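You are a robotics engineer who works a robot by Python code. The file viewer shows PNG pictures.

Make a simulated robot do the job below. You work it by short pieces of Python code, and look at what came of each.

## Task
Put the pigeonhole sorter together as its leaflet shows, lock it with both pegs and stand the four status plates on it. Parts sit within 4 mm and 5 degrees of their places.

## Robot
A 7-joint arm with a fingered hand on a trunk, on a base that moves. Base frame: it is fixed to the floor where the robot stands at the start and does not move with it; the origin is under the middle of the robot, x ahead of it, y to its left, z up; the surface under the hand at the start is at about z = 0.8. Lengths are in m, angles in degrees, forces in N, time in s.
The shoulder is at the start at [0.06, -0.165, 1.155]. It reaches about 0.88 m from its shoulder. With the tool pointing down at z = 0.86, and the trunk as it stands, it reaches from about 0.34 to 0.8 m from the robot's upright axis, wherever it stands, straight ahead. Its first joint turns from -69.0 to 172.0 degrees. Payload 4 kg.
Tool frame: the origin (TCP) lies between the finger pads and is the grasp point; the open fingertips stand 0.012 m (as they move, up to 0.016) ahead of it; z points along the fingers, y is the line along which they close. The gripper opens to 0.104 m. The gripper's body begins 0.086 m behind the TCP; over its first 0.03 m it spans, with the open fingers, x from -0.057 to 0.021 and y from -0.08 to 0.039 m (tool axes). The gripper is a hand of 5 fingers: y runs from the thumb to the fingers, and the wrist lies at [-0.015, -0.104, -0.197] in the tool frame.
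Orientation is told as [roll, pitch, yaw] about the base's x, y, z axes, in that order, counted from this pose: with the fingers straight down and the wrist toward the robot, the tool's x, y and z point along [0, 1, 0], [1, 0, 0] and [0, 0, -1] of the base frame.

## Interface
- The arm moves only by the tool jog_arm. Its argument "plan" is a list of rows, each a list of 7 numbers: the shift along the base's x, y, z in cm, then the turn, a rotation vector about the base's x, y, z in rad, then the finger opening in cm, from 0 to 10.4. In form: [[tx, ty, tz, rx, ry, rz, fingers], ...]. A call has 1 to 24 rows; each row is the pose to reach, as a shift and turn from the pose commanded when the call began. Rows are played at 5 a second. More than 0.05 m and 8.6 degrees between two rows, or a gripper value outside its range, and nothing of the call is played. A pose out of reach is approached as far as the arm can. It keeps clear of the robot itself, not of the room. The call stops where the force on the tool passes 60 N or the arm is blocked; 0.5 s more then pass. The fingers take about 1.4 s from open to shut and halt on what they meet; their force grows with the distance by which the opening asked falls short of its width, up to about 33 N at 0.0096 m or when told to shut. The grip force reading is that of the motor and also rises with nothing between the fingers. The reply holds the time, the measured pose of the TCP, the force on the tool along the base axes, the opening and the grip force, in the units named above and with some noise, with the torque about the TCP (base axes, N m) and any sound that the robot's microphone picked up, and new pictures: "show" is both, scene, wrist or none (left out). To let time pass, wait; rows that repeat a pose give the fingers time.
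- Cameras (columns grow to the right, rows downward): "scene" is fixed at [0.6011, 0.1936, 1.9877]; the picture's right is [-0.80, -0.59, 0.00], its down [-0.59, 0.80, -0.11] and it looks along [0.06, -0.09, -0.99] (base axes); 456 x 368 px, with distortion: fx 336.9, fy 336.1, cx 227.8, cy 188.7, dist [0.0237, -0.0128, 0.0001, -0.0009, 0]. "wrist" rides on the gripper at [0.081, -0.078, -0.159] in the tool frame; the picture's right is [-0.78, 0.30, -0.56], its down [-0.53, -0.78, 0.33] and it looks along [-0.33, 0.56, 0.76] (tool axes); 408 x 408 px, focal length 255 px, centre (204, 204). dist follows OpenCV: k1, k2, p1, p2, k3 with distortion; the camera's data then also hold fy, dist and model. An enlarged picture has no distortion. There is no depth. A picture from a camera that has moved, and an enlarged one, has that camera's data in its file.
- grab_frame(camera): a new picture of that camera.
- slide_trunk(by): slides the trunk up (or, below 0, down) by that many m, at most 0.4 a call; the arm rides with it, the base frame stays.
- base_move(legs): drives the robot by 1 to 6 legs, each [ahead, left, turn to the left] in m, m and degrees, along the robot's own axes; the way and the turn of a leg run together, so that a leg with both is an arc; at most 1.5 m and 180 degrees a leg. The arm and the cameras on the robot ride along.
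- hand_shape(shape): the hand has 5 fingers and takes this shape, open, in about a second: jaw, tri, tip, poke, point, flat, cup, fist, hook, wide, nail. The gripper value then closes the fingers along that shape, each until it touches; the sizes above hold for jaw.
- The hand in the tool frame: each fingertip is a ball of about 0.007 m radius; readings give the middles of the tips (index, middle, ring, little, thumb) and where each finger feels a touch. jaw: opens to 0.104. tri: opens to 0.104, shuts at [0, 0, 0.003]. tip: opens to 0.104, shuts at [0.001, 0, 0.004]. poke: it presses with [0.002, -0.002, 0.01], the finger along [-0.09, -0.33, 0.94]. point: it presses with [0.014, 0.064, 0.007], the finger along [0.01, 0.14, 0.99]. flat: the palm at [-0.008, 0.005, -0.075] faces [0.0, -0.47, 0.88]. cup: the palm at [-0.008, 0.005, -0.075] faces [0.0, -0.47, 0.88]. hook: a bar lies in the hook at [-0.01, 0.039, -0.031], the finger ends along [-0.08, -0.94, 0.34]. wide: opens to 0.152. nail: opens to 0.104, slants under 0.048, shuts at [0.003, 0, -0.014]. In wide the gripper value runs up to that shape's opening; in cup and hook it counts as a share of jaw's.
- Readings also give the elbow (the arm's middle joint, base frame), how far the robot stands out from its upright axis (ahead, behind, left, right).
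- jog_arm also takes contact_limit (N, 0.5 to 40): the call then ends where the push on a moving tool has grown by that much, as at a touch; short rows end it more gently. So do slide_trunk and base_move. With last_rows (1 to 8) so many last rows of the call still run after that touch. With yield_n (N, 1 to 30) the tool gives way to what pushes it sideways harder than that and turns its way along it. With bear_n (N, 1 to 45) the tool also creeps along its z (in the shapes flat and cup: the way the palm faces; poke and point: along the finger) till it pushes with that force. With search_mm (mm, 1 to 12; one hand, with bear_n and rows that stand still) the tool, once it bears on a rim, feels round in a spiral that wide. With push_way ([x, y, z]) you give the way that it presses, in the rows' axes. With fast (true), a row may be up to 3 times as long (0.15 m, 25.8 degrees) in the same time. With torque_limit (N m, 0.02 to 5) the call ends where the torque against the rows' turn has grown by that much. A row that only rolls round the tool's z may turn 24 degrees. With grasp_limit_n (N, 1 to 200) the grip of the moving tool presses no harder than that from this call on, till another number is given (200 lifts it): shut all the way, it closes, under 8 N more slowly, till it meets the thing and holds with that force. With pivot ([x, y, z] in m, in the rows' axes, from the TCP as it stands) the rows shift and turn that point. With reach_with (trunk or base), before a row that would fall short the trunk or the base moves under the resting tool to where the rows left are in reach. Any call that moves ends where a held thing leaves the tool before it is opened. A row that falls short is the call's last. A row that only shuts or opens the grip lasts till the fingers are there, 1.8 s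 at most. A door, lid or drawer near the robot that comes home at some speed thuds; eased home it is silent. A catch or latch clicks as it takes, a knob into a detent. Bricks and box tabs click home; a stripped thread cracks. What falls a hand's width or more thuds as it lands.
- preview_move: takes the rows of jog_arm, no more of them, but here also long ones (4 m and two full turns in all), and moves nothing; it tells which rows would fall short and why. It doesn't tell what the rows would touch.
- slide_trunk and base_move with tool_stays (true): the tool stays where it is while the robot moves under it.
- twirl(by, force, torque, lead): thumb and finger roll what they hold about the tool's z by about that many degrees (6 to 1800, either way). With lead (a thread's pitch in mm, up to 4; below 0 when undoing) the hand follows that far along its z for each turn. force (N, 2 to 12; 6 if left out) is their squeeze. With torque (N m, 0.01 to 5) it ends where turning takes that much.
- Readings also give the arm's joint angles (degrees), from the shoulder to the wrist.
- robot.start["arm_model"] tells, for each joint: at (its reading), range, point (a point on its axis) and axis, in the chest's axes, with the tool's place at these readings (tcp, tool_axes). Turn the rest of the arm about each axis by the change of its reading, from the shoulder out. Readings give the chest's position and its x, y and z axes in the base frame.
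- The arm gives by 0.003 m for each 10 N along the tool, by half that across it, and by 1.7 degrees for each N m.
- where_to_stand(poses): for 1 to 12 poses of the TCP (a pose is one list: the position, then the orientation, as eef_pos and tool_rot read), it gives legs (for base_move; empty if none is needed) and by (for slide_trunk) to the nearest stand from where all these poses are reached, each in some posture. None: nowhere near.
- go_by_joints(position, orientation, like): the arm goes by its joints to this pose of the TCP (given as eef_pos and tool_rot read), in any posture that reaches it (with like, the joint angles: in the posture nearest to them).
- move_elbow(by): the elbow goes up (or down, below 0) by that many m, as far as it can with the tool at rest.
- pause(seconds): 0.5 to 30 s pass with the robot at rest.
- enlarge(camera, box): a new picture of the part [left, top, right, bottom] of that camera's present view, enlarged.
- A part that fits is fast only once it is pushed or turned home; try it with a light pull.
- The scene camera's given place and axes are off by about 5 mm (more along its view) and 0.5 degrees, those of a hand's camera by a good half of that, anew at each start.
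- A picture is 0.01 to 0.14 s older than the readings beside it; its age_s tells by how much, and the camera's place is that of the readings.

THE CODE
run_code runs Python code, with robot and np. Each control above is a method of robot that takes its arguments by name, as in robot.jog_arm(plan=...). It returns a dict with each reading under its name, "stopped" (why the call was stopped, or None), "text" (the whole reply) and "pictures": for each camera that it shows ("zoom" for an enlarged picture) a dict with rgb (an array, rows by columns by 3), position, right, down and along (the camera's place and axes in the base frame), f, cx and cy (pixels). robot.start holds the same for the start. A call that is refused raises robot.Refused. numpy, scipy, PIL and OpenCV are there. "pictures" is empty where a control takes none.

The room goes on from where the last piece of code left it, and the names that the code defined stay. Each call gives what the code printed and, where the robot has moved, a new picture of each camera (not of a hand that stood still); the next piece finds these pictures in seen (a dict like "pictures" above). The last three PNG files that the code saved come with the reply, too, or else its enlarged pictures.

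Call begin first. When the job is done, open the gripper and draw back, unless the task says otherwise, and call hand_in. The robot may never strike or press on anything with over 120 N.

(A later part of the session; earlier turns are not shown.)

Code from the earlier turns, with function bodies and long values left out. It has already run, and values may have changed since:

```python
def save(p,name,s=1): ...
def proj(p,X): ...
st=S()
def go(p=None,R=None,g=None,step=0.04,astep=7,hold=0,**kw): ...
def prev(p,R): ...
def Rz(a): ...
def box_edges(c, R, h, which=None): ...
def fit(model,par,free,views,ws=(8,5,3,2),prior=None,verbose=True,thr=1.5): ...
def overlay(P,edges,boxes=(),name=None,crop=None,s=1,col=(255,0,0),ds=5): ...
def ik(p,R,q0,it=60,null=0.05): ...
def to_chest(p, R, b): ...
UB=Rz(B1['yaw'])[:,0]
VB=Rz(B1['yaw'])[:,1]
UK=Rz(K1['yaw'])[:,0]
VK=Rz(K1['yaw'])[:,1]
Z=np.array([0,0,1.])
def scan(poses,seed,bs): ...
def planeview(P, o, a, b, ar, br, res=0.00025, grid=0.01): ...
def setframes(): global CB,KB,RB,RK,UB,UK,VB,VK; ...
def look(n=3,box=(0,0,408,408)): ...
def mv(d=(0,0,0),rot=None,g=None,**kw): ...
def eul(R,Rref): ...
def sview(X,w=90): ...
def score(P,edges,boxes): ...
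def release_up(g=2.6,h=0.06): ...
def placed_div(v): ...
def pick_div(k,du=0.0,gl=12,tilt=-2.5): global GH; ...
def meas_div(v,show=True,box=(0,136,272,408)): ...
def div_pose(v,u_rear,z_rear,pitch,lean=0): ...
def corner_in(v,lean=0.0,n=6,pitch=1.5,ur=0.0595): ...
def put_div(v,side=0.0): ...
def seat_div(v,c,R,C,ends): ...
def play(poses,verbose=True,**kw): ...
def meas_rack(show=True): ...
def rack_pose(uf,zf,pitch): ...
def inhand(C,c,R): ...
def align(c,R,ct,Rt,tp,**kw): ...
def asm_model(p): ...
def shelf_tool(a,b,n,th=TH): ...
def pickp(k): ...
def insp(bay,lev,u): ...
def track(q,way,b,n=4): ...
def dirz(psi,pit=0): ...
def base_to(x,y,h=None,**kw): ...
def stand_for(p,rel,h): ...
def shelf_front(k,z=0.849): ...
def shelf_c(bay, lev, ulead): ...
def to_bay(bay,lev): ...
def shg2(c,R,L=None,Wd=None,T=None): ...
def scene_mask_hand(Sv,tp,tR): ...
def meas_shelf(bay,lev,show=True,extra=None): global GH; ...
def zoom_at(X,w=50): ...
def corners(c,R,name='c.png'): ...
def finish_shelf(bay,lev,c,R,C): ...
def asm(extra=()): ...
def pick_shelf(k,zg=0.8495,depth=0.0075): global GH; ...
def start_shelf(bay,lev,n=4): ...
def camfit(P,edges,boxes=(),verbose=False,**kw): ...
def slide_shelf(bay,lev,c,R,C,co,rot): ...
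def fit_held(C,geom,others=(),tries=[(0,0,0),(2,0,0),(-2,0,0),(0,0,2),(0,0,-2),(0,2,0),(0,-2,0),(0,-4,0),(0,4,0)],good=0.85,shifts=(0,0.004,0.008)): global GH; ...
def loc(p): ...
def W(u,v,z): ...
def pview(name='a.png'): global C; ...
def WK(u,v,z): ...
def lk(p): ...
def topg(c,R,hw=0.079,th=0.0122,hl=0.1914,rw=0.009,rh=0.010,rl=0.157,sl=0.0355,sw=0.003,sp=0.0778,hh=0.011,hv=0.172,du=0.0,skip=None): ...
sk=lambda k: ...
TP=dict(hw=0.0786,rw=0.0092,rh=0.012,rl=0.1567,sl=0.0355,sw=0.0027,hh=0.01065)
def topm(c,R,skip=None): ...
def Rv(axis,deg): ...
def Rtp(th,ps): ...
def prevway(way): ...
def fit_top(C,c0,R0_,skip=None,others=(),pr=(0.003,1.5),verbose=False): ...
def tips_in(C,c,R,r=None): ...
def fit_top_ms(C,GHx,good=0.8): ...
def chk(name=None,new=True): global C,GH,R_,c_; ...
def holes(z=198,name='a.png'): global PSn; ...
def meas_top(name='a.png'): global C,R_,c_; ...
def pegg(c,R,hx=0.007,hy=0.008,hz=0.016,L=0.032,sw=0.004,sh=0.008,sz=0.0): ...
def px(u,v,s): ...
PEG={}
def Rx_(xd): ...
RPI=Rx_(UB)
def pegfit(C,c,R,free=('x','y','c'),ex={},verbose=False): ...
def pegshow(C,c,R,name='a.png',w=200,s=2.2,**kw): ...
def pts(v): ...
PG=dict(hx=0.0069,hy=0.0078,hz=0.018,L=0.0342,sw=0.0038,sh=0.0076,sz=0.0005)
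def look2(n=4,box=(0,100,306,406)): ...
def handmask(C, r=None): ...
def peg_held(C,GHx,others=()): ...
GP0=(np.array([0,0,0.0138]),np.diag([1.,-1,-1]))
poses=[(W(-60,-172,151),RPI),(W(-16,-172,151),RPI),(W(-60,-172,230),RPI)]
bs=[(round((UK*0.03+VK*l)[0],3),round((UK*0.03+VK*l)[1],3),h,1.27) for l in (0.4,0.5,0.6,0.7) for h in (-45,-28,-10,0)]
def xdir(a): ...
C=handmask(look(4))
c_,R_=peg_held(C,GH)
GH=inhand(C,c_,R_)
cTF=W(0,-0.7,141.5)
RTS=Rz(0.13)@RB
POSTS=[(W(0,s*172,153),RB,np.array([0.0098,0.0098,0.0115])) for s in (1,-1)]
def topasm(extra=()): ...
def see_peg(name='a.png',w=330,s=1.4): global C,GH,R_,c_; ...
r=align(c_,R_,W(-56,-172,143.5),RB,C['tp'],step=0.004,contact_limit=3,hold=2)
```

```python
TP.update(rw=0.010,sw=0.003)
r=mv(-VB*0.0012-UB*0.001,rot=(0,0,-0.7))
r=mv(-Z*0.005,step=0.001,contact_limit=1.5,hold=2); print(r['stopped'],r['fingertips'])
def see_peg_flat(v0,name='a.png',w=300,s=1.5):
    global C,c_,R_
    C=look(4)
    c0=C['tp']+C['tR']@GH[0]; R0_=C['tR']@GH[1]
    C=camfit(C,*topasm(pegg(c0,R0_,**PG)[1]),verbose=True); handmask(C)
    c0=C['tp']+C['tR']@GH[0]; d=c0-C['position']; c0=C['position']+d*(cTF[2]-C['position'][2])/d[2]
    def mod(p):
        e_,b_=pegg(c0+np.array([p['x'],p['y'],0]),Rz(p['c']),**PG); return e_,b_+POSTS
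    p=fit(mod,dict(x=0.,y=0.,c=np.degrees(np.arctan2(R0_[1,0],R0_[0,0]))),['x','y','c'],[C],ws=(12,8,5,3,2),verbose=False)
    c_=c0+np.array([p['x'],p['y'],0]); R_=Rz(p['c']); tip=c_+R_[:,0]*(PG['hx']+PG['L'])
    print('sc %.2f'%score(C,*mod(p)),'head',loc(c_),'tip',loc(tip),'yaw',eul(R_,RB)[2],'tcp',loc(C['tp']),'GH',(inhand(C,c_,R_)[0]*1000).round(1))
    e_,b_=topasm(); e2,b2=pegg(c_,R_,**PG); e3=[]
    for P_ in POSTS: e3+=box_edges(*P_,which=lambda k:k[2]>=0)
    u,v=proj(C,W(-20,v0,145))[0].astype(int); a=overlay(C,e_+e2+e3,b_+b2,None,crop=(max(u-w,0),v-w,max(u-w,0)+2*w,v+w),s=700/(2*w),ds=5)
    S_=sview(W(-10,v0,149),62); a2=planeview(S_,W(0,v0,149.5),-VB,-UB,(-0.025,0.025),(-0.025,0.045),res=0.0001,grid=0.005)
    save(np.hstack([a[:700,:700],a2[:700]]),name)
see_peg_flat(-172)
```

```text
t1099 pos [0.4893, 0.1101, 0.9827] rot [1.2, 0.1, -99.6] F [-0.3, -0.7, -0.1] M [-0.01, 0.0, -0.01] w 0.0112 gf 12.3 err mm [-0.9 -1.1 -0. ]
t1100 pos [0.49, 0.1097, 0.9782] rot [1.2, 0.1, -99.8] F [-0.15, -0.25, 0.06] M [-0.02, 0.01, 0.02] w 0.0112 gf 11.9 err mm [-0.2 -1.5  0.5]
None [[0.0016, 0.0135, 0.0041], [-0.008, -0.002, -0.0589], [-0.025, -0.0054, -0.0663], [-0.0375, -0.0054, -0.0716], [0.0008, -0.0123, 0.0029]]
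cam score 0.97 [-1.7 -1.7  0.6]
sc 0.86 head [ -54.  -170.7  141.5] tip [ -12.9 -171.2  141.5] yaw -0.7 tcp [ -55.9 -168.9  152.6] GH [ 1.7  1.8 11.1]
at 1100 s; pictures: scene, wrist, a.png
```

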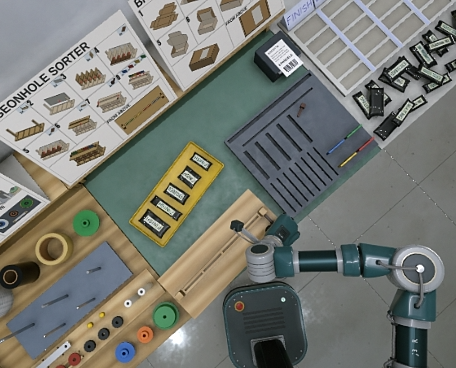

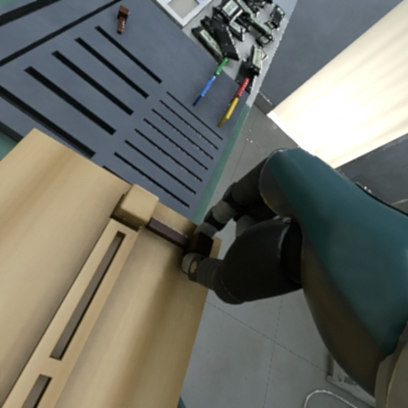

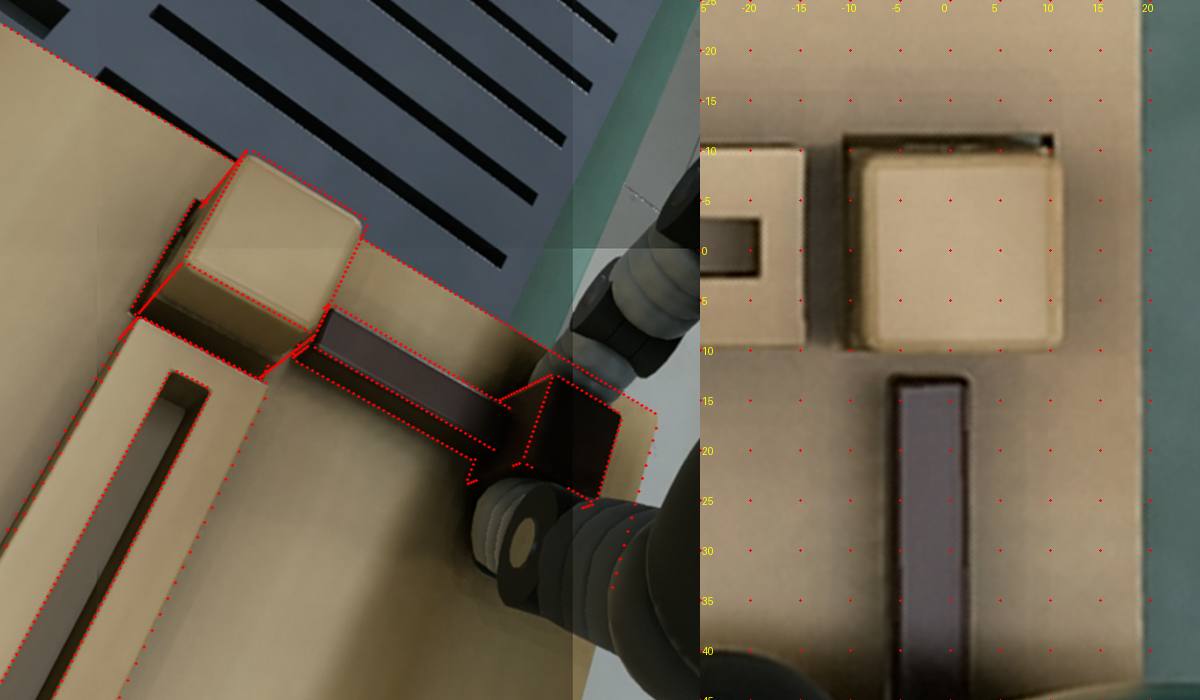

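```python
r=mv(-VB*0.0014,hold=2)
for k in range(5):
    r=mv(-Z*0.0005,hold=4,verbose=False); print(r['eef_pos'],r['mean force'],r['touch'][0],r['touch'][4])
    if r['mean force'][2]>0.9: break
see_peg_flat(-172)
```

```text
t1101 pos [0.489, 0.1096, 0.9768] rot [1.2, 0.1, -99.6] F [-0.36, 0.05, 0.36] M [0.04, 0.0, -0.02] w 0.0112 gf 12.0 err mm [-0.9 -0.2 -0.9]
[0.4889, 0.1093, 0.9777] [0.14, 0.08, 0.27] [0.0011, 0.0091, 0.0045] [0.0013, -0.0065, 0.0032]
[0.4889, 0.1093, 0.9777] [-0.03, -0.09, 0.53] [0.0007, 0.01, 0.0037] [0.0012, -0.0069, 0.0032]
[0.4892, 0.1092, 0.9772] [-0.17, 0.03, -0.09] [0.0007, 0.0091, 0.0037] [0.0011, -0.0068, 0.003]
[0.4884, 0.1093, 0.9762] [-0.23, -0.07, 0.39] [0.0001, 0.0087, 0.0037] [0.0009, -0.0069, 0.0036]
[0.4882, 0.1088, 0.9761] [0.38, 0.05, 1.03] [-0.0003, 0.0094, 0.0034] [0.0003, -0.0061, 0.0026]
cam score 0.98 [-0.7 -0.4  0.1]
sc 0.77 head [ -54.9 -171.5  141.5] tip [ -13.8 -170.8  141.5] yaw 0.94 tcp [ -56.8 -170.9  150.7] GH [1.7 0.6 9.3]
at 1107 s; pictures: scene, wrist, a.png
```

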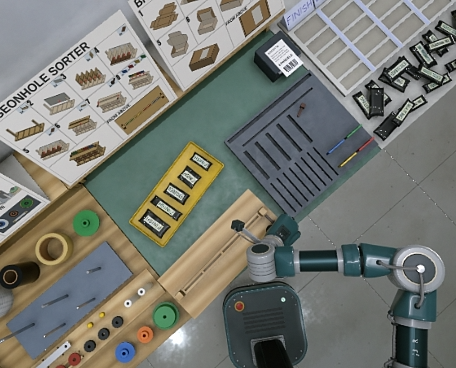

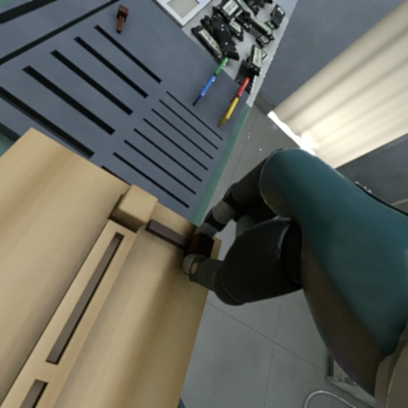

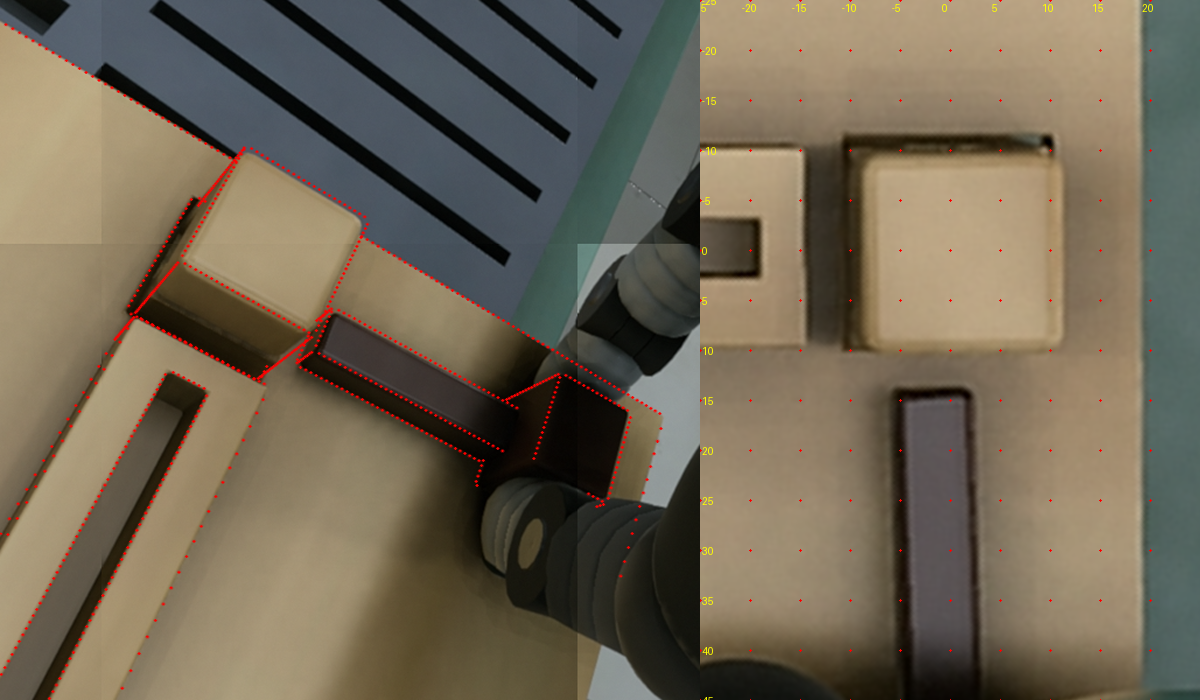

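```python
r=mv(Z*0.0008-VB*0.0006+UB*0.002,rot=(0,0,-0.7),hold=3)
GH=inhand(C,c_,R_)
see_peg_flat(-172)
```

```text
t1107 pos [0.4906, 0.1082, 0.9768] rot [1.2, 0.2, -100.1] F [-0.11, -0.28, -0.09] M [0.03, 0.0, -0.01] w 0.0107 gf 12.6 err mm [-1.2 -0.7  0.8]
cam score 0.97 [-2.  -0.9  0.7]
sc 0.87 head [ -52.6 -171.9  141.5] tip [ -11.5 -171.8  141.5] yaw 0.08 tcp [ -54.7 -171.2  151.1] GH [2.  0.6 9.7]
at 1107 s; pictures: scene, wrist, a.png
```

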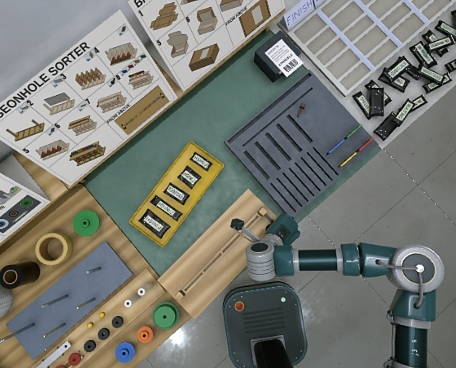

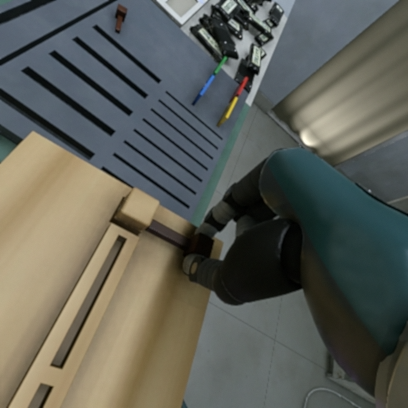

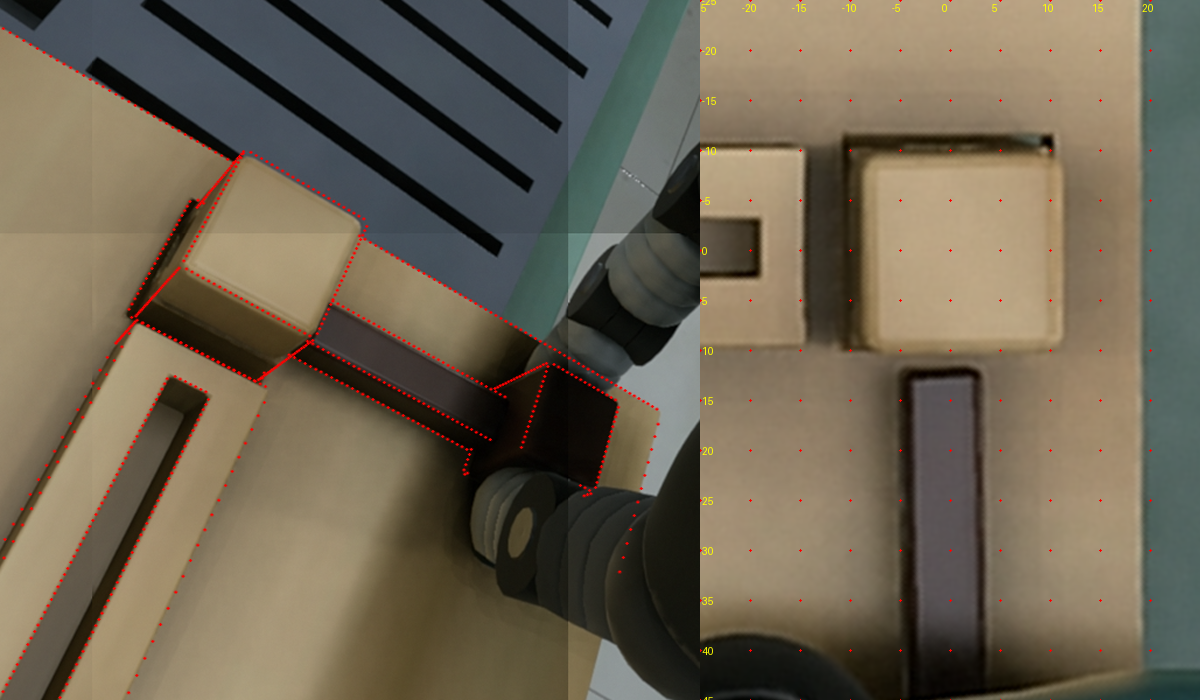

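```python
r=mv(UB*0.007,step=0.001,contact_limit=2.5,hold=2); print(r['stopped'])
see_peg_flat(-172)
```

```text
t1109 pos [0.4976, 0.1062, 0.9769] rot [1.2, 0.2, -100.2] F [-0.39, 0.18, 1.2] M [-0.01, 0.04, 0.03] w 0.0110 gf 11.7 err mm [-1.2 -1.7  0.9]
None
cam score 0.97 [-1.4 -0.8  0.5]
sc 0.82 head [ -44.4 -171.8  141.5] tip [  -3.3 -172.5  141.5] yaw -0.99 tcp [ -47.1 -171.2  150.8] GH [2.5 0.5 9.4]
at 1109 s; pictures: scene, wrist, a.png
```

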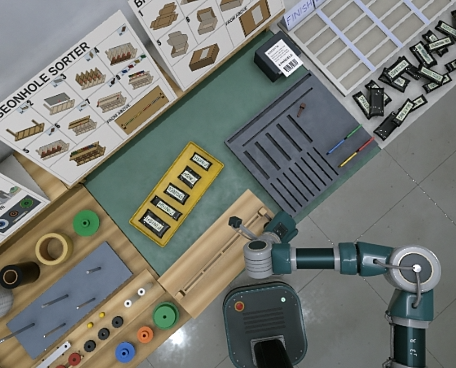

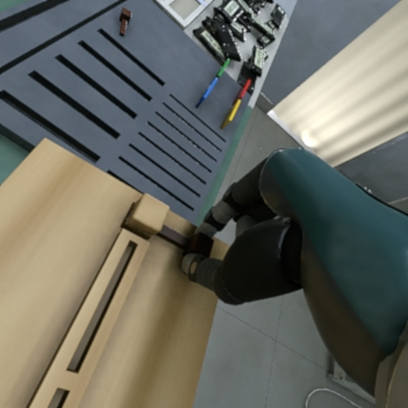

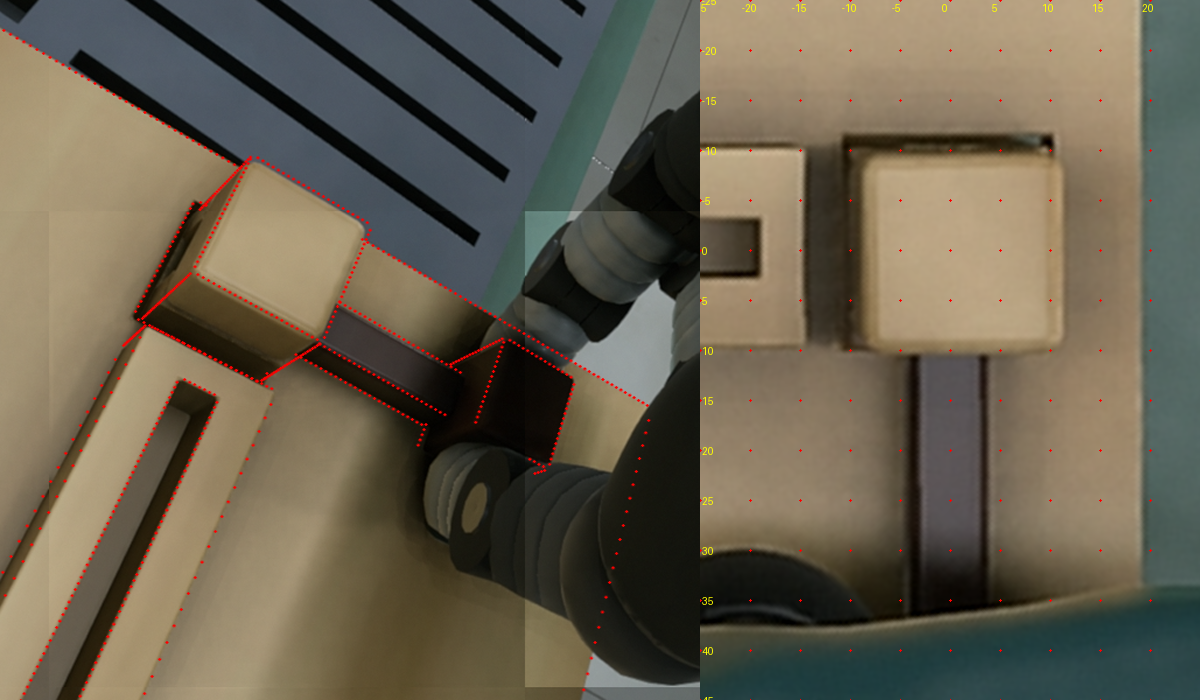

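```python
r=mv(Z*0.0005)
r=mv(UB*0.024,step=0.002,contact_limit=3,hold=2); print(r['stopped'],r['touch'])
see_peg_flat(-172)
```

```text
t1110 pos [0.4972, 0.1077, 0.9748] rot [1.2, 0.2, -100.2] F [-0.1, -0.5, -0.2] M [0.02, -0.01, -0.02] w 0.0110 gf 11.7 err mm [-1.6 -0.2 -1.7]
t1113 pos [0.522, 0.1021, 0.9765] rot [1.5, 0.0, -100.2] F [0.09, -0.08, -0.34] M [0.03, -0.01, -0.01] w 0.0110 gf 11.4 err mm [-0.5 -2.3 -0. ]
None [[0.0007, 0.009, 0.0031], None, None, None, [0.0011, -0.0071, 0.0032]]
cam score 0.97 [-1.6 -0.7 -1. ]
sc 0.90 head [ -21.1 -172.3  141.5] tip [  20.  -173.2  141.5] yaw -1.34 tcp [ -23.6 -171.5  151.3] GH [2.3 0.7 9.9]
at 1113 s; pictures: scene, wrist, a.png
```

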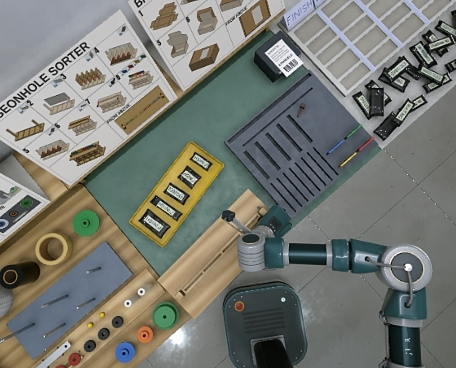

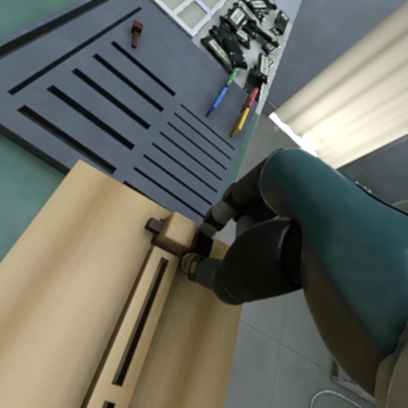

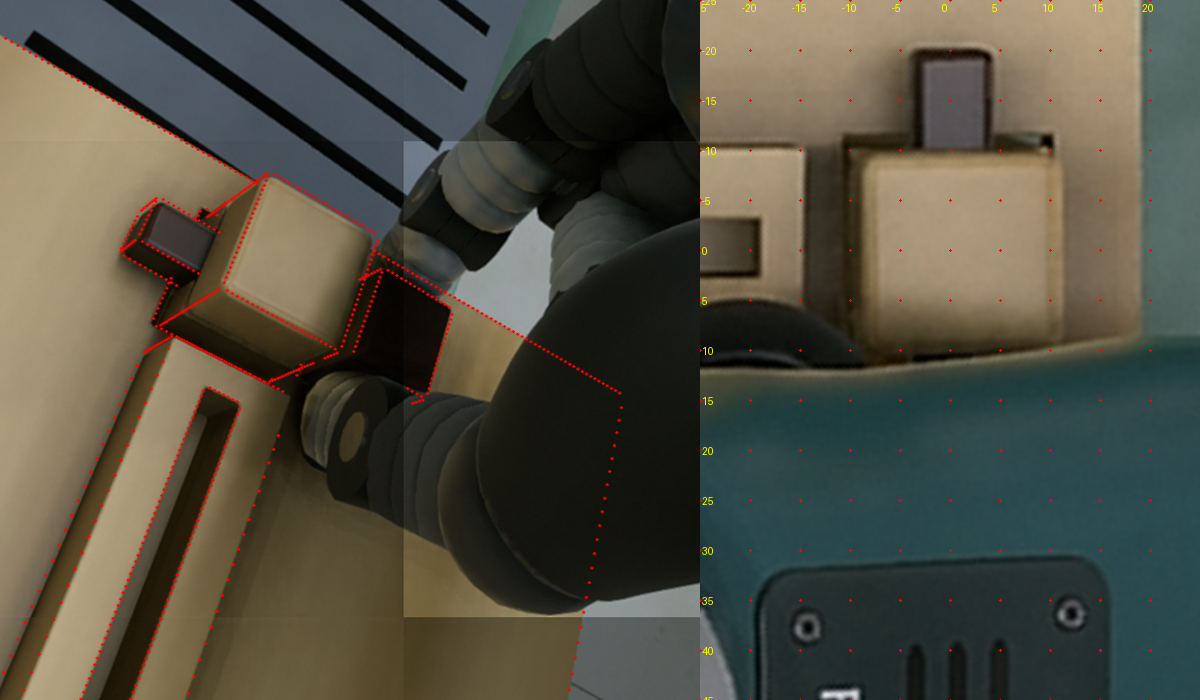

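```python
r=mv(UB*0.002,step=0.001,contact_limit=2.5,hold=1)
NOEXC=True
r=mv(Z*0.0015,g=2.1,hold=3); r=mv(Z*0.004-UB*0.003); r=mv(-UB*0.024,step=0.005,contact_limit=2.5); NOEXC=False
r=go(g=0,grasp_limit_n=8,hold=3); print(r['fingertips'],r.get('touch'))
C=look(4); C=camfit(C,*topasm(),verbose=True); print(loc(C['tp']),[loc(C['tp']+C['tR']@np.array(r['fingertips'][k])) for k in (0,4)])
save(C['rgb'][600:1300,300:1100],'a.png')
S_=sview(W(-10,-172,149),62); save(planeview(S_,W(0,-172,149.5),-VB,-UB,(-0.025,0.025),(-0.03,0.04),res=0.0001,grid=0.005),'b.png')
```

```text
t1114 pos [0.5233, 0.1034, 0.9769] rot [1.5, 0.0, -100.2] F [-0.4, -1.1, -0.3] M [0.0, 0.01, 0.01] w 0.0110 gf 12.3 err mm [-1.2 -0.7  0.4]
t1115 pos [0.523, 0.1028, 0.9799] rot [1.6, -0.2, -100.2] F [-0.35, 0.06, -0.12] M [0.02, 0.02, 0.0] w 0.0198 gf 0.1 err mm [-1.5 -1.3  1.9]
t1116 pos [0.5192, 0.1035, 0.9837] rot [1.6, -0.2, -100.2] F [-0.4, 0.0, -0.8] M [-0.04, 0.0, 0.01] w 0.0198 gf 0.1 err mm [-2.3 -1.   1.7]
t1117 pos [0.4955, 0.1068, 0.9813] rot [1.6, -0.2, -100.2] F [-0.2, -0.4, 0.2] M [0.0, -0.01, 0.02] w 0.0198 gf 0.0 err mm [-2.3 -1.3 -0.7]
t1119 pos [0.496, 0.1068, 0.9815] rot [1.6, -0.2, -100.2] F [-0.01, 0.16, -0.12] M [0.01, 0.0, 0.01] w 0.0000 gf 7.2 err mm [-1.8 -1.3 -0.5]
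[[0.0013, 0.0031, 0.0037], [-0.009, -0.0037, -0.0473], [-0.0248, -0.0073, -0.0563], [-0.0361, -0.0083, -0.0631], [0.0001, -0.0081, 0.0039]] None
cam score 0.96 [-2.  -0.6  0.6]
[ -48.3 -170.9  156.6] [array([ -47. , -174.1,  153. ]), array([ -47.9, -162.8,  152.8])]
at 1124 s; pictures: scene, wrist, a.png, b.png
```

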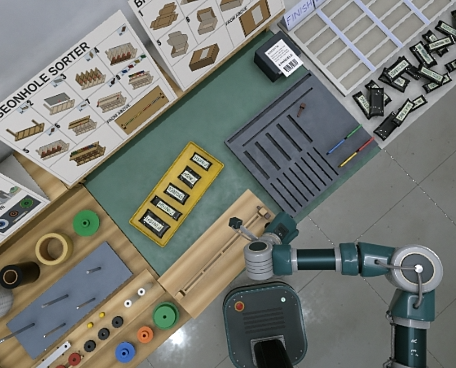

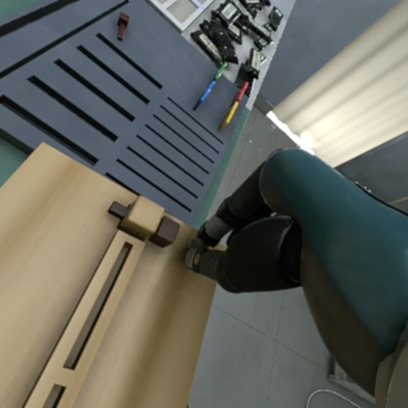

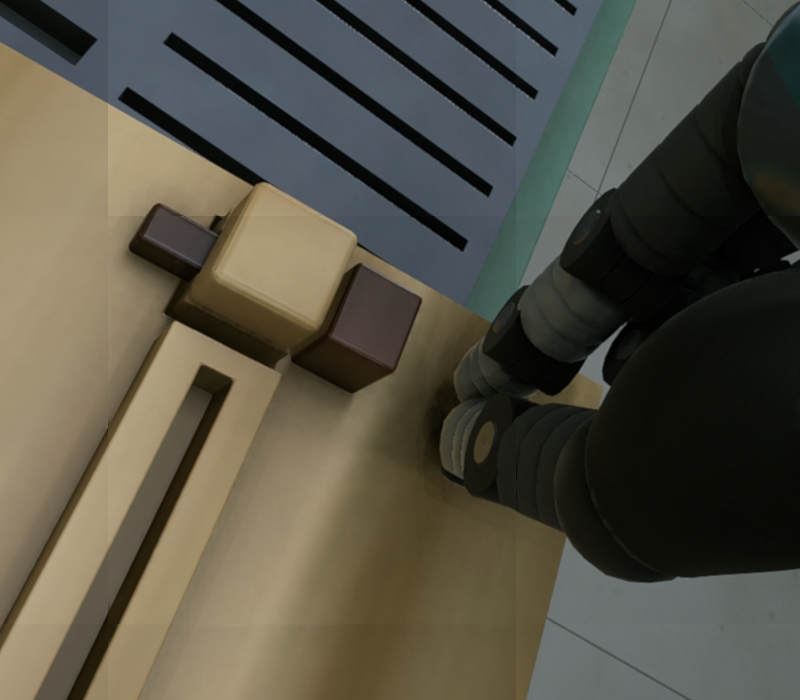

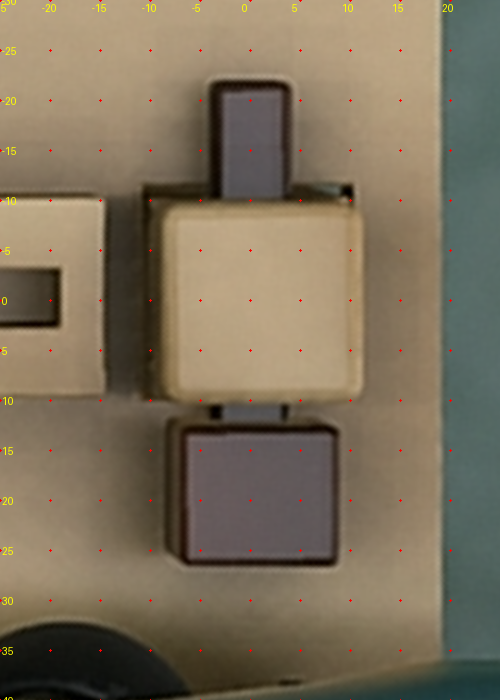

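```python
r=mv(-VB*0.0045-Z*0.0015+UB*0.008,step=0.004,contact_limit=3)
r=mv(UB*0.012,step=0.001,contact_limit=3.5); print(r['stopped'],r.get('touch'),loc(r['eef_pos']), [k for k in r if 'sound' in k])
r=mv(-UB*0.014+Z*0.002,step=0.004); r=mv(Z*0.03)
S_=sview(W(-10,-172,149),62); save(planeview(S_,W(0,-172,149.5),-VB,-UB,(-0.025,0.025),(-0.03,0.04),res=0.0001,grid=0.005),'b.png')
```

```text
t1127 pos [0.5027, 0.1016, 0.9814] rot [1.5, 0.0, -100.2] F [0.1, -0.2, 0.2] M [-0.01, 0.01, 0.03] w 0.0000 gf 8.0 err mm [-2.3 -0.8  0.9]
resync t1130 pos [0.5132, 0.1009, 0.9809] rot [1.5, 0.0, -100.2] F [-2.4, 0.2, 0.3] M [-0.02, -0.01, -0.02] w 0.0000 gf 8.1 STOP:stopped in row 11: the force on the tool changed by as much as was asked; the commanded po ep 0.0037 ea 0.1
stopped in row 11: the force on the tool changed by as much as was asked; the commanded pose now lies on the row's line, as far along as the tool got None [ -29.8 -174.9  154.3] []
t1132 pos [0.4969, 0.1021, 0.9817] rot [1.6, -0.1, -100.2] F [-0.1, -0.1, 0.0] M [0.03, 0.01, 0.0] w 0.0000 gf 8.1 err mm [-2.5 -0.9 -1.2]
t1133 pos [0.4978, 0.1012, 1.0111] rot [1.6, -0.1, -100.0] F [-0.7, 0.7, 0.3] M [0.02, 0.01, 0.02] w 0.0000 gf 8.2 err mm [-1.6 -1.8 -1.8]
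at 1133 s; pictures: scene, wrist, b.png
```

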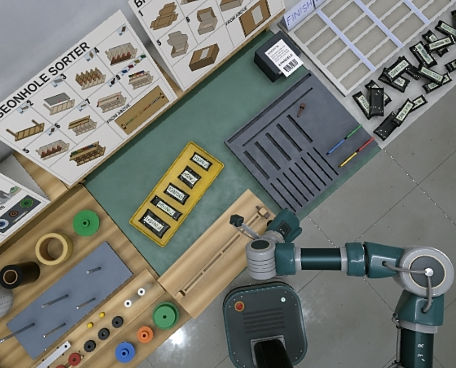

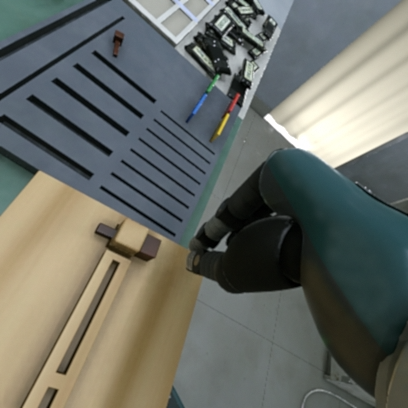

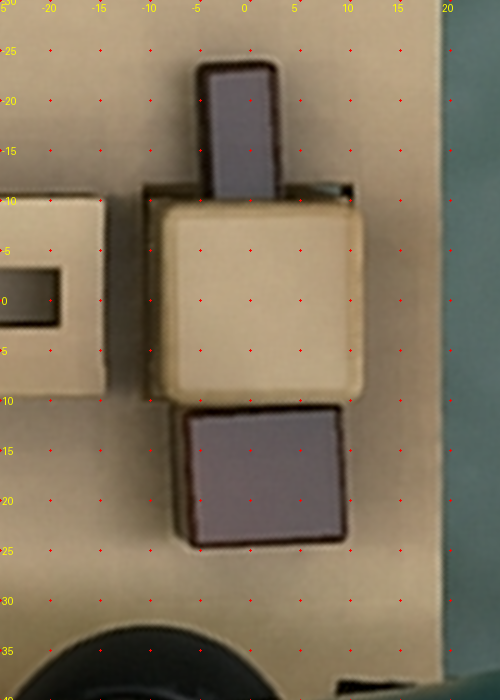

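```python
r=go(W(-50,-200,245),RPI,g=3.0)
r=base_to(0.150,0.496,-25)
r=base_to(0.028,-0.045,0)
k='A'; cp,Rp=PEG[k]; cp=cp+np.array([0.002,-0.003,0])
print(prev(cp+Z*0.2,Rx_(Rp[:,0])).split('\n')[0])
r=go([0.57,-0.25,1.05],Rx_(xdir(70))); r=go(cp+Z*0.15,Rx_(Rp[:,0])); r=go(cp+Z*0.05,hold=2); print(r['joint angles'])
C=handmask(look(4)); cp,Rp,_=pegfit(C,cp,Rp,verbose=True); print(cp,np.degrees(np.arctan2(Rp[1,0],Rp[0,0])))
pegshow(C,cp,Rp);
```

```text
t1136 pos [0.4882, 0.0776, 1.0714] rot [0.1, 0.2, -98.7] F [0.1, 0.1, 0.3] M [-0.01, 0.01, -0.02] w 0.0253 gf 0.1 err mm [-1.3 -1.4 -0.2]
t1137 pos [0.6084, 0.2153, 1.0717] rot [0.1, 0.1, -78.8] F [-0.1, -0.8, -0.9] M [0.03, 0.01, -0.03] w 0.0282 gf 0.1 [0.1506, 0.4933, -25.4] [101.4, 23.1, -106.4, 103.9, -109.8, 101.4, -47.3] [0.1512, 0.4917, 1.2881]
t1143 pos [0.5646, -0.0981, 1.0714] rot [0.1, 0.1, -53.9] F [0.2, -0.2, -0.6] M [-0.02, 0.02, 0.0] w 0.0282 gf 0.0 [0.0304, -0.0365, -0.4] [101.4, 23.1, -106.4, 104.0, -109.8, 101.4, -47.4] [0.0335, -0.0407, 1.287]
every row is in reach
t1144 pos [0.5705, -0.2503, 1.0477] rot [-0.1, 0.1, -19.7] F [-0.5, 1.1, -0.5] M [-0.03, 0.0, -0.01] w 0.0282 gf 0.1 err mm [ 0.5 -0.3 -2.3]
t1146 pos [0.6404, -0.3004, 0.9741] rot [0.0, -0.3, 12.5] F [-0.2, -0.8, 0.0] M [0.0, 0.01, 0.01] w 0.0282 gf 0.1 err mm [ 0.8 -1.1 -0.9]
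t1147 pos [0.6392, -0.2981, 0.875] rot [0.1, -0.2, 12.5] F [0.27, 0.2, -0.53] M [0.01, 0.0, 0.01] w 0.0282 gf 0.0 err mm [-0.4  1.2  0. ]
[87.1, 52.2, -122.7, 86.1, -123.7, 23.4, -130.7]
n 164 med 0.27 x=0.0008(0.0001) y=0.0011(0.0001) c=-0.7482(0.2192)
sc 0.93 [ 0.6404 -0.2982  0.825 ] 101.65621812846595
at 1147 s; pictures: scene, wrist, a.png
```

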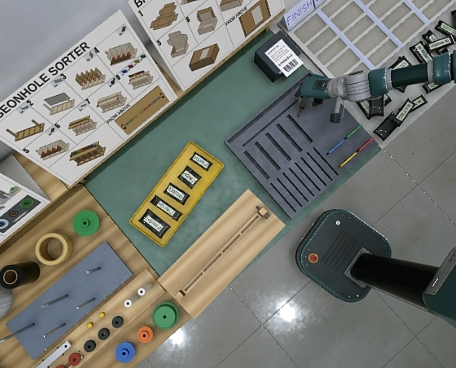

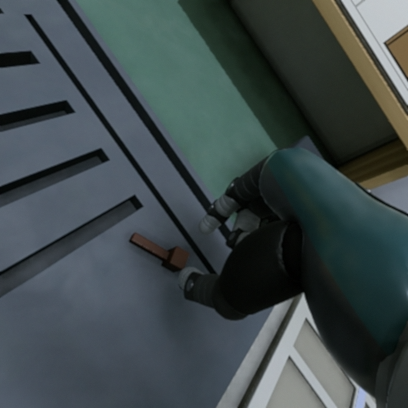

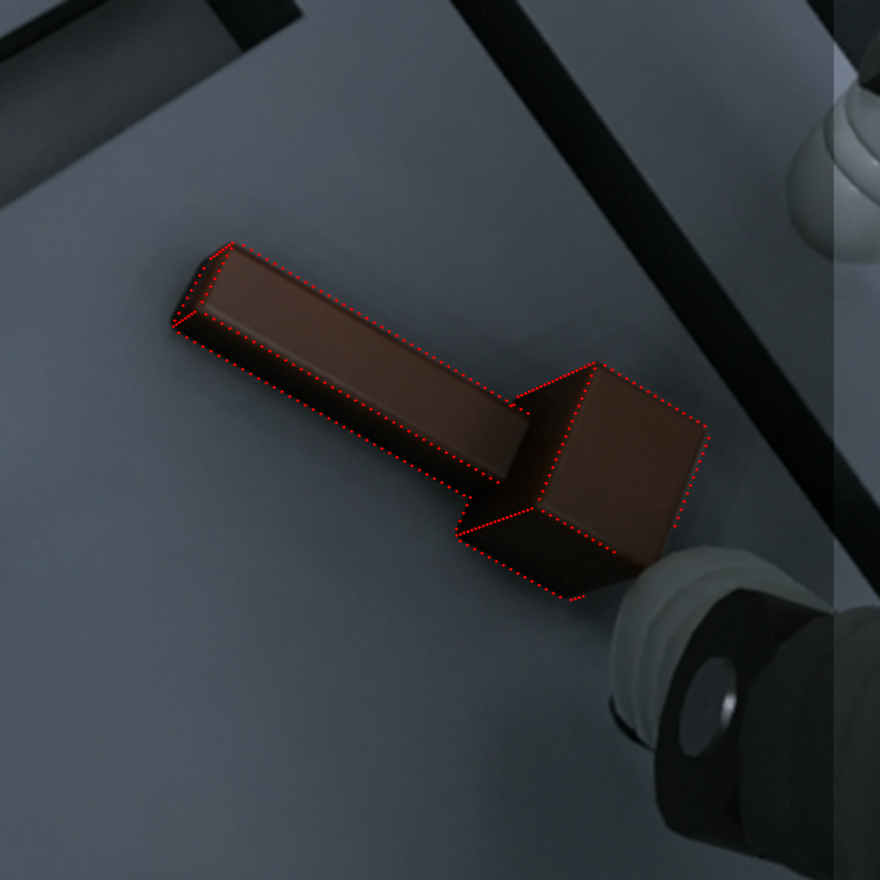

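```python
r=align(C['tp'],C['tR'],cp+Z*0.026,Rx_(Rp[:,0]),C['tp'],g=2.7,hold=2)
C=handmask(look(4)); cp,Rp,_=pegfit(C,cp,Rp,verbose=True); print(((Rp.T@(C['tp']-cp))*1000).round(1),eul(C['tR'],Rx_(Rp[:,0])))
r=align(C['tp'],C['tR'],cp+Z*0.0135,Rx_(Rp[:,0]),C['tp'],step=0.003,contact_limit=3,hold=1); print(r.get('touch'))
r=go(g=0,grasp_limit_n=12,hold=4); print(r['touch'],r['fingertips'])
r=mv(Z*0.025,step=0.005,hold=2); print(r['touch'])
C=handmask(look(4)); c_,R_=peg_held(C,GP0); GH=inhand(C,c_,R_); print((GH[0]*1000).round(1),eul(GH[1],GP0[1])); pegshow(C,c_,R_);
```

```text
t1148 pos [0.6406, -0.3013, 0.8492] rot [0.1, 0.3, 11.4] F [0.44, -0.23, -0.43] M [0.0, -0.04, 0.02] w 0.0265 gf 0.1 err mm [ 0.5 -1.3 -1.3]
n 178 med 0.30 x=-0.0015(0.0001) y=0.0008(0.0001) c=0.0348(0.2099)
sc 0.89 [-0.8  0.3 26.2] [ 0.41 -0.03  0.17]
t1149 pos [0.6413, -0.2991, 0.837] rot [-0.2, -0.2, 11.6] F [-0.6, 0.3, 0.1] M [0.0, 0.02, -0.01] w 0.0265 gf 0.0 err mm [ 1.1  0.1 -0.8]
None
t1151 pos [0.6413, -0.2992, 0.837] rot [-0.2, -0.2, 11.6] F [-0.07, -0.24, 0.12] M [0.02, 0.03, 0.03] w 0.0097 gf 12.4 err mm [ 1.1  0.  -0.8]
[[0.0007, 0.0063, 0.004], None, None, None, [-0.0001, -0.0101, 0.0027]] [[0.0009, 0.0099, 0.0042], [-0.0082, -0.0032, -0.055], [-0.025, -0.0071, -0.0634], [-0.036, -0.0066, -0.0682], [0.0006, -0.0154, 0.0027]]
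t1152 pos [0.6409, -0.2992, 0.8624] rot [-0.2, -0.2, 11.6] F [-0.47, 0.38, 0.1] M [0.01, 0.03, 0.01] w 0.0098 gf 12.0 err mm [ 0.7  0.  -0.4]
[[0.0006, 0.0058, 0.0038], None, None, None, [-0.0001, -0.0096, 0.0028]]
sc 0.91 [ 0.2 -0.7 14.1] [0.51 0.31 2.77]
at 1153 s; pictures: scene, wrist, a.png
```

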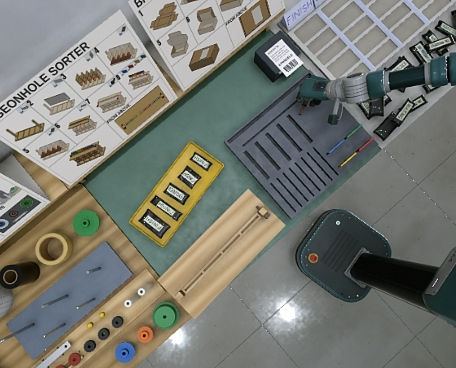

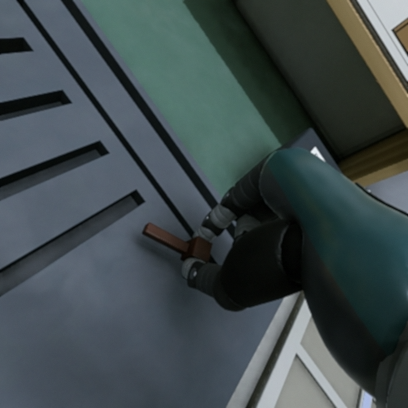

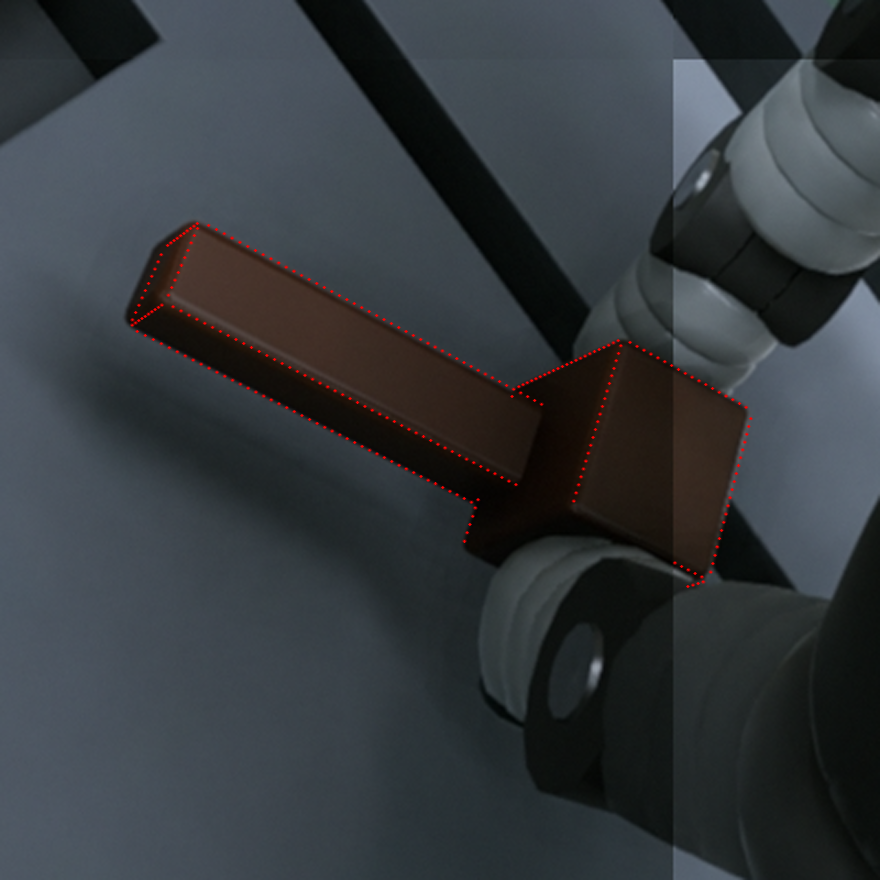

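```python
r=mv(Z*0.06,step=0.015); r=go([0.58,-0.25,1.03],Rx_(xdir(65)),step=0.025,astep=4)
r=go([0.03+0.57,-0.037-0.09,1.06],Rx_(xdir(40)),step=0.025,astep=4); print(r['joint angles'])
r=base_to(0.03,-0.037,-20)
r=base_to(0.155,0.54,-45)
r=base_to(0.207,0.88)
print(loc(st.p))
r=go(W(-60,172,200),RPI,step=0.015,astep=3); print(r['joint angles'])
r=go(W(-60,172,170),RPI,step=0.01,hold=2); print(r['joint angles'])
see_peg();
```

```text
t1154 pos [0.639, -0.2986, 0.9222] rot [-0.2, -0.3, 11.6] F [-0.2, 0.4, -0.6] M [0.0, 0.0, 0.01] w 0.0098 gf 11.9 err mm [-1.2  0.6 -0.6]
t1156 pos [0.58, -0.249, 1.0289] rot [0.2, 0.1, -25.2] F [0.6, 0.2, 0.9] M [0.06, -0.04, 0.01] w 0.0098 gf 12.1 err mm [ 0.   1.  -1.1]
t1159 pos [0.6009, -0.1259, 1.059] rot [0.0, 0.1, -49.7] F [0.5, -0.4, 0.1] M [0.0, 0.0, 0.0] w 0.0098 gf 12.2 err mm [ 0.9  1.1 -1. ]
[99.9, 27.1, -105.7, 100.0, -114.5, 97.3, -58.1]
t1161 pos [0.5376, -0.3127, 1.0594] rot [0.1, -0.1, -69.4] F [0.7, -0.4, 0.1] M [0.0, 0.01, -0.01] w 0.0098 gf 12.1 [0.0319, -0.0386, -19.9] [99.9, 27.2, -105.8, 100.3, -114.9, 97.3, -57.8] [0.0329, -0.0419, 1.2756]
t1166 pos [0.4964, 0.0768, 1.0599] rot [0.0, -0.1, -95.0] F [0.1, -0.2, 0.4] M [-0.02, 0.01, 0.04] w 0.0085 gf 11.3 [0.1555, 0.5472, -45.6] [99.9, 27.1, -105.8, 100.2, -114.9, 97.3, -57.8] [0.1574, 0.5387, 1.2769]
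t1168 pos [0.5461, 0.4186, 1.0599] rot [0.1, -0.1, -95.0] F [0.0, 0.0, 0.2] M [-0.01, 0.03, -0.01] w 0.0085 gf 12.2 [0.2055, 0.8868, -45.6] [100.0, 27.1, -105.8, 100.3, -114.9, 97.4, -57.8] [0.2074, 0.881, 1.276]
[-44.1 144.9 233.7]
t1170 pos [0.5324, 0.4472, 1.0259] rot [-0.2, -0.3, -98.3] F [0.1, -0.2, 0.7] M [0.03, -0.01, -0.06] w 0.0085 gf 12.1 err mm [-2.  -1.2 -0.7]
[96.6, 25.4, -107.0, 103.8, -115.6, 99.8, -48.6]
t1171 pos [0.5348, 0.4498, 0.9981] rot [-0.2, -0.3, -98.3] F [0.2, 0.33, -0.14] M [0.01, 0.01, 0.0] w 0.0085 gf 11.9 err mm [0.4 1.4 1.5]
[93.8, 24.5, -108.8, 102.8, -118.2, 98.0, -47.0]
cam score 0.99 [-1.  -1.7  0.7]
sc 0.82 GH [ 1.3  0.  14.2] [0.95 1.51 0.58] | head [-60.8 171.7 157.3] tip bottom [-19.7 172.2 156.6] rot [0.74 1.65 0.72] tcp [-62.  171.8 171.5]
at 1171 s; pictures: scene, wrist, a.png
```

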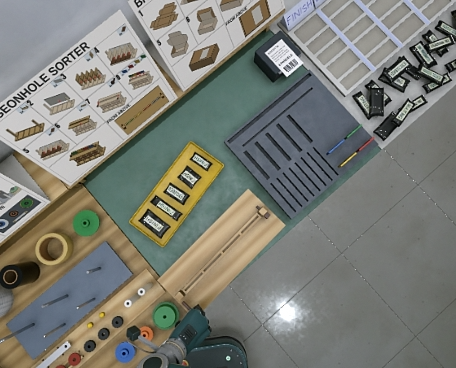

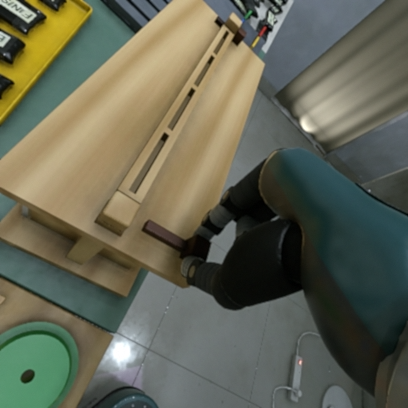

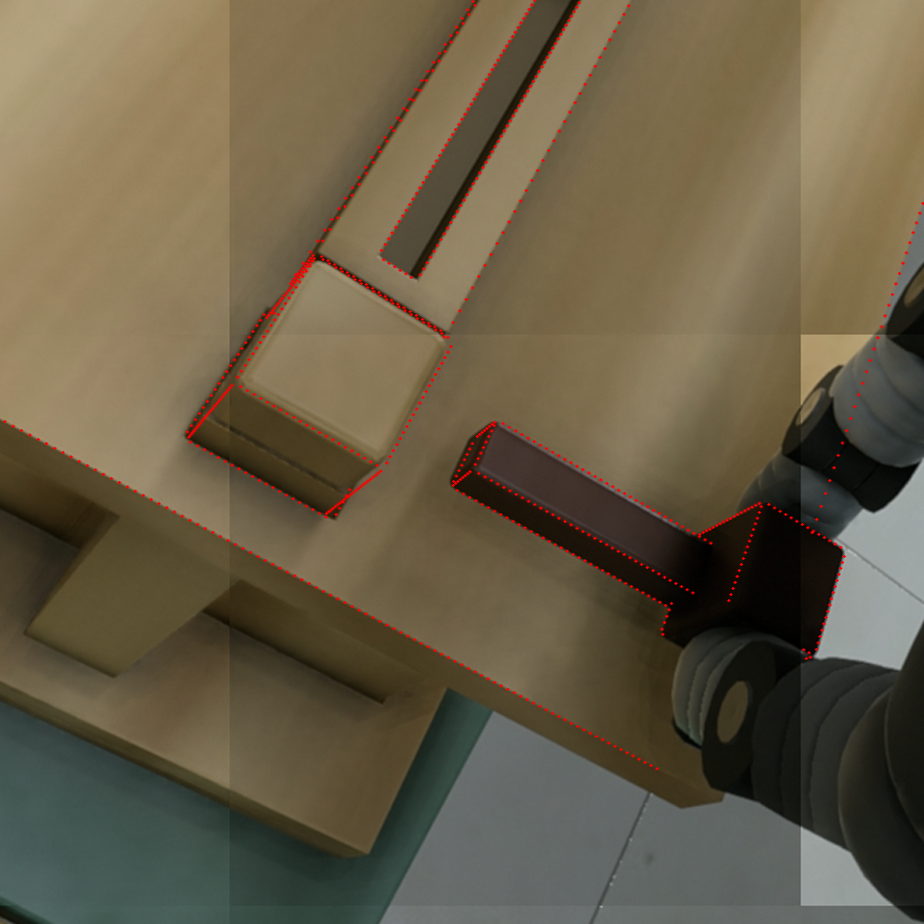

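```python
r=align(c_,R_,W(-56.5,171.7,139.8),RB,C['tp'],step=0.003,contact_limit=2,hold=3); print(r['stopped'])
see_peg_flat(172)
```

```text
t1173 pos [0.5383, 0.4482, 0.9782] rot [1.4, -0.7, -99.2] F [-0.32, 0.16, -0.33] M [0.01, 0.0, -0.01] w 0.0085 gf 11.8 err mm [ 0.1  0.2 -0.9]
None
cam score 0.84 [-0.7  2.1  1. ]
sc 0.93 head [-54.8 176.3 141.5] tip [-13.7 176.2 141.5] yaw -0.15 tcp [-57.5 175.6 153.7] GH [ 2.4 -0.9 12.3]
at 1173 s; pictures: scene, wrist, a.png
```

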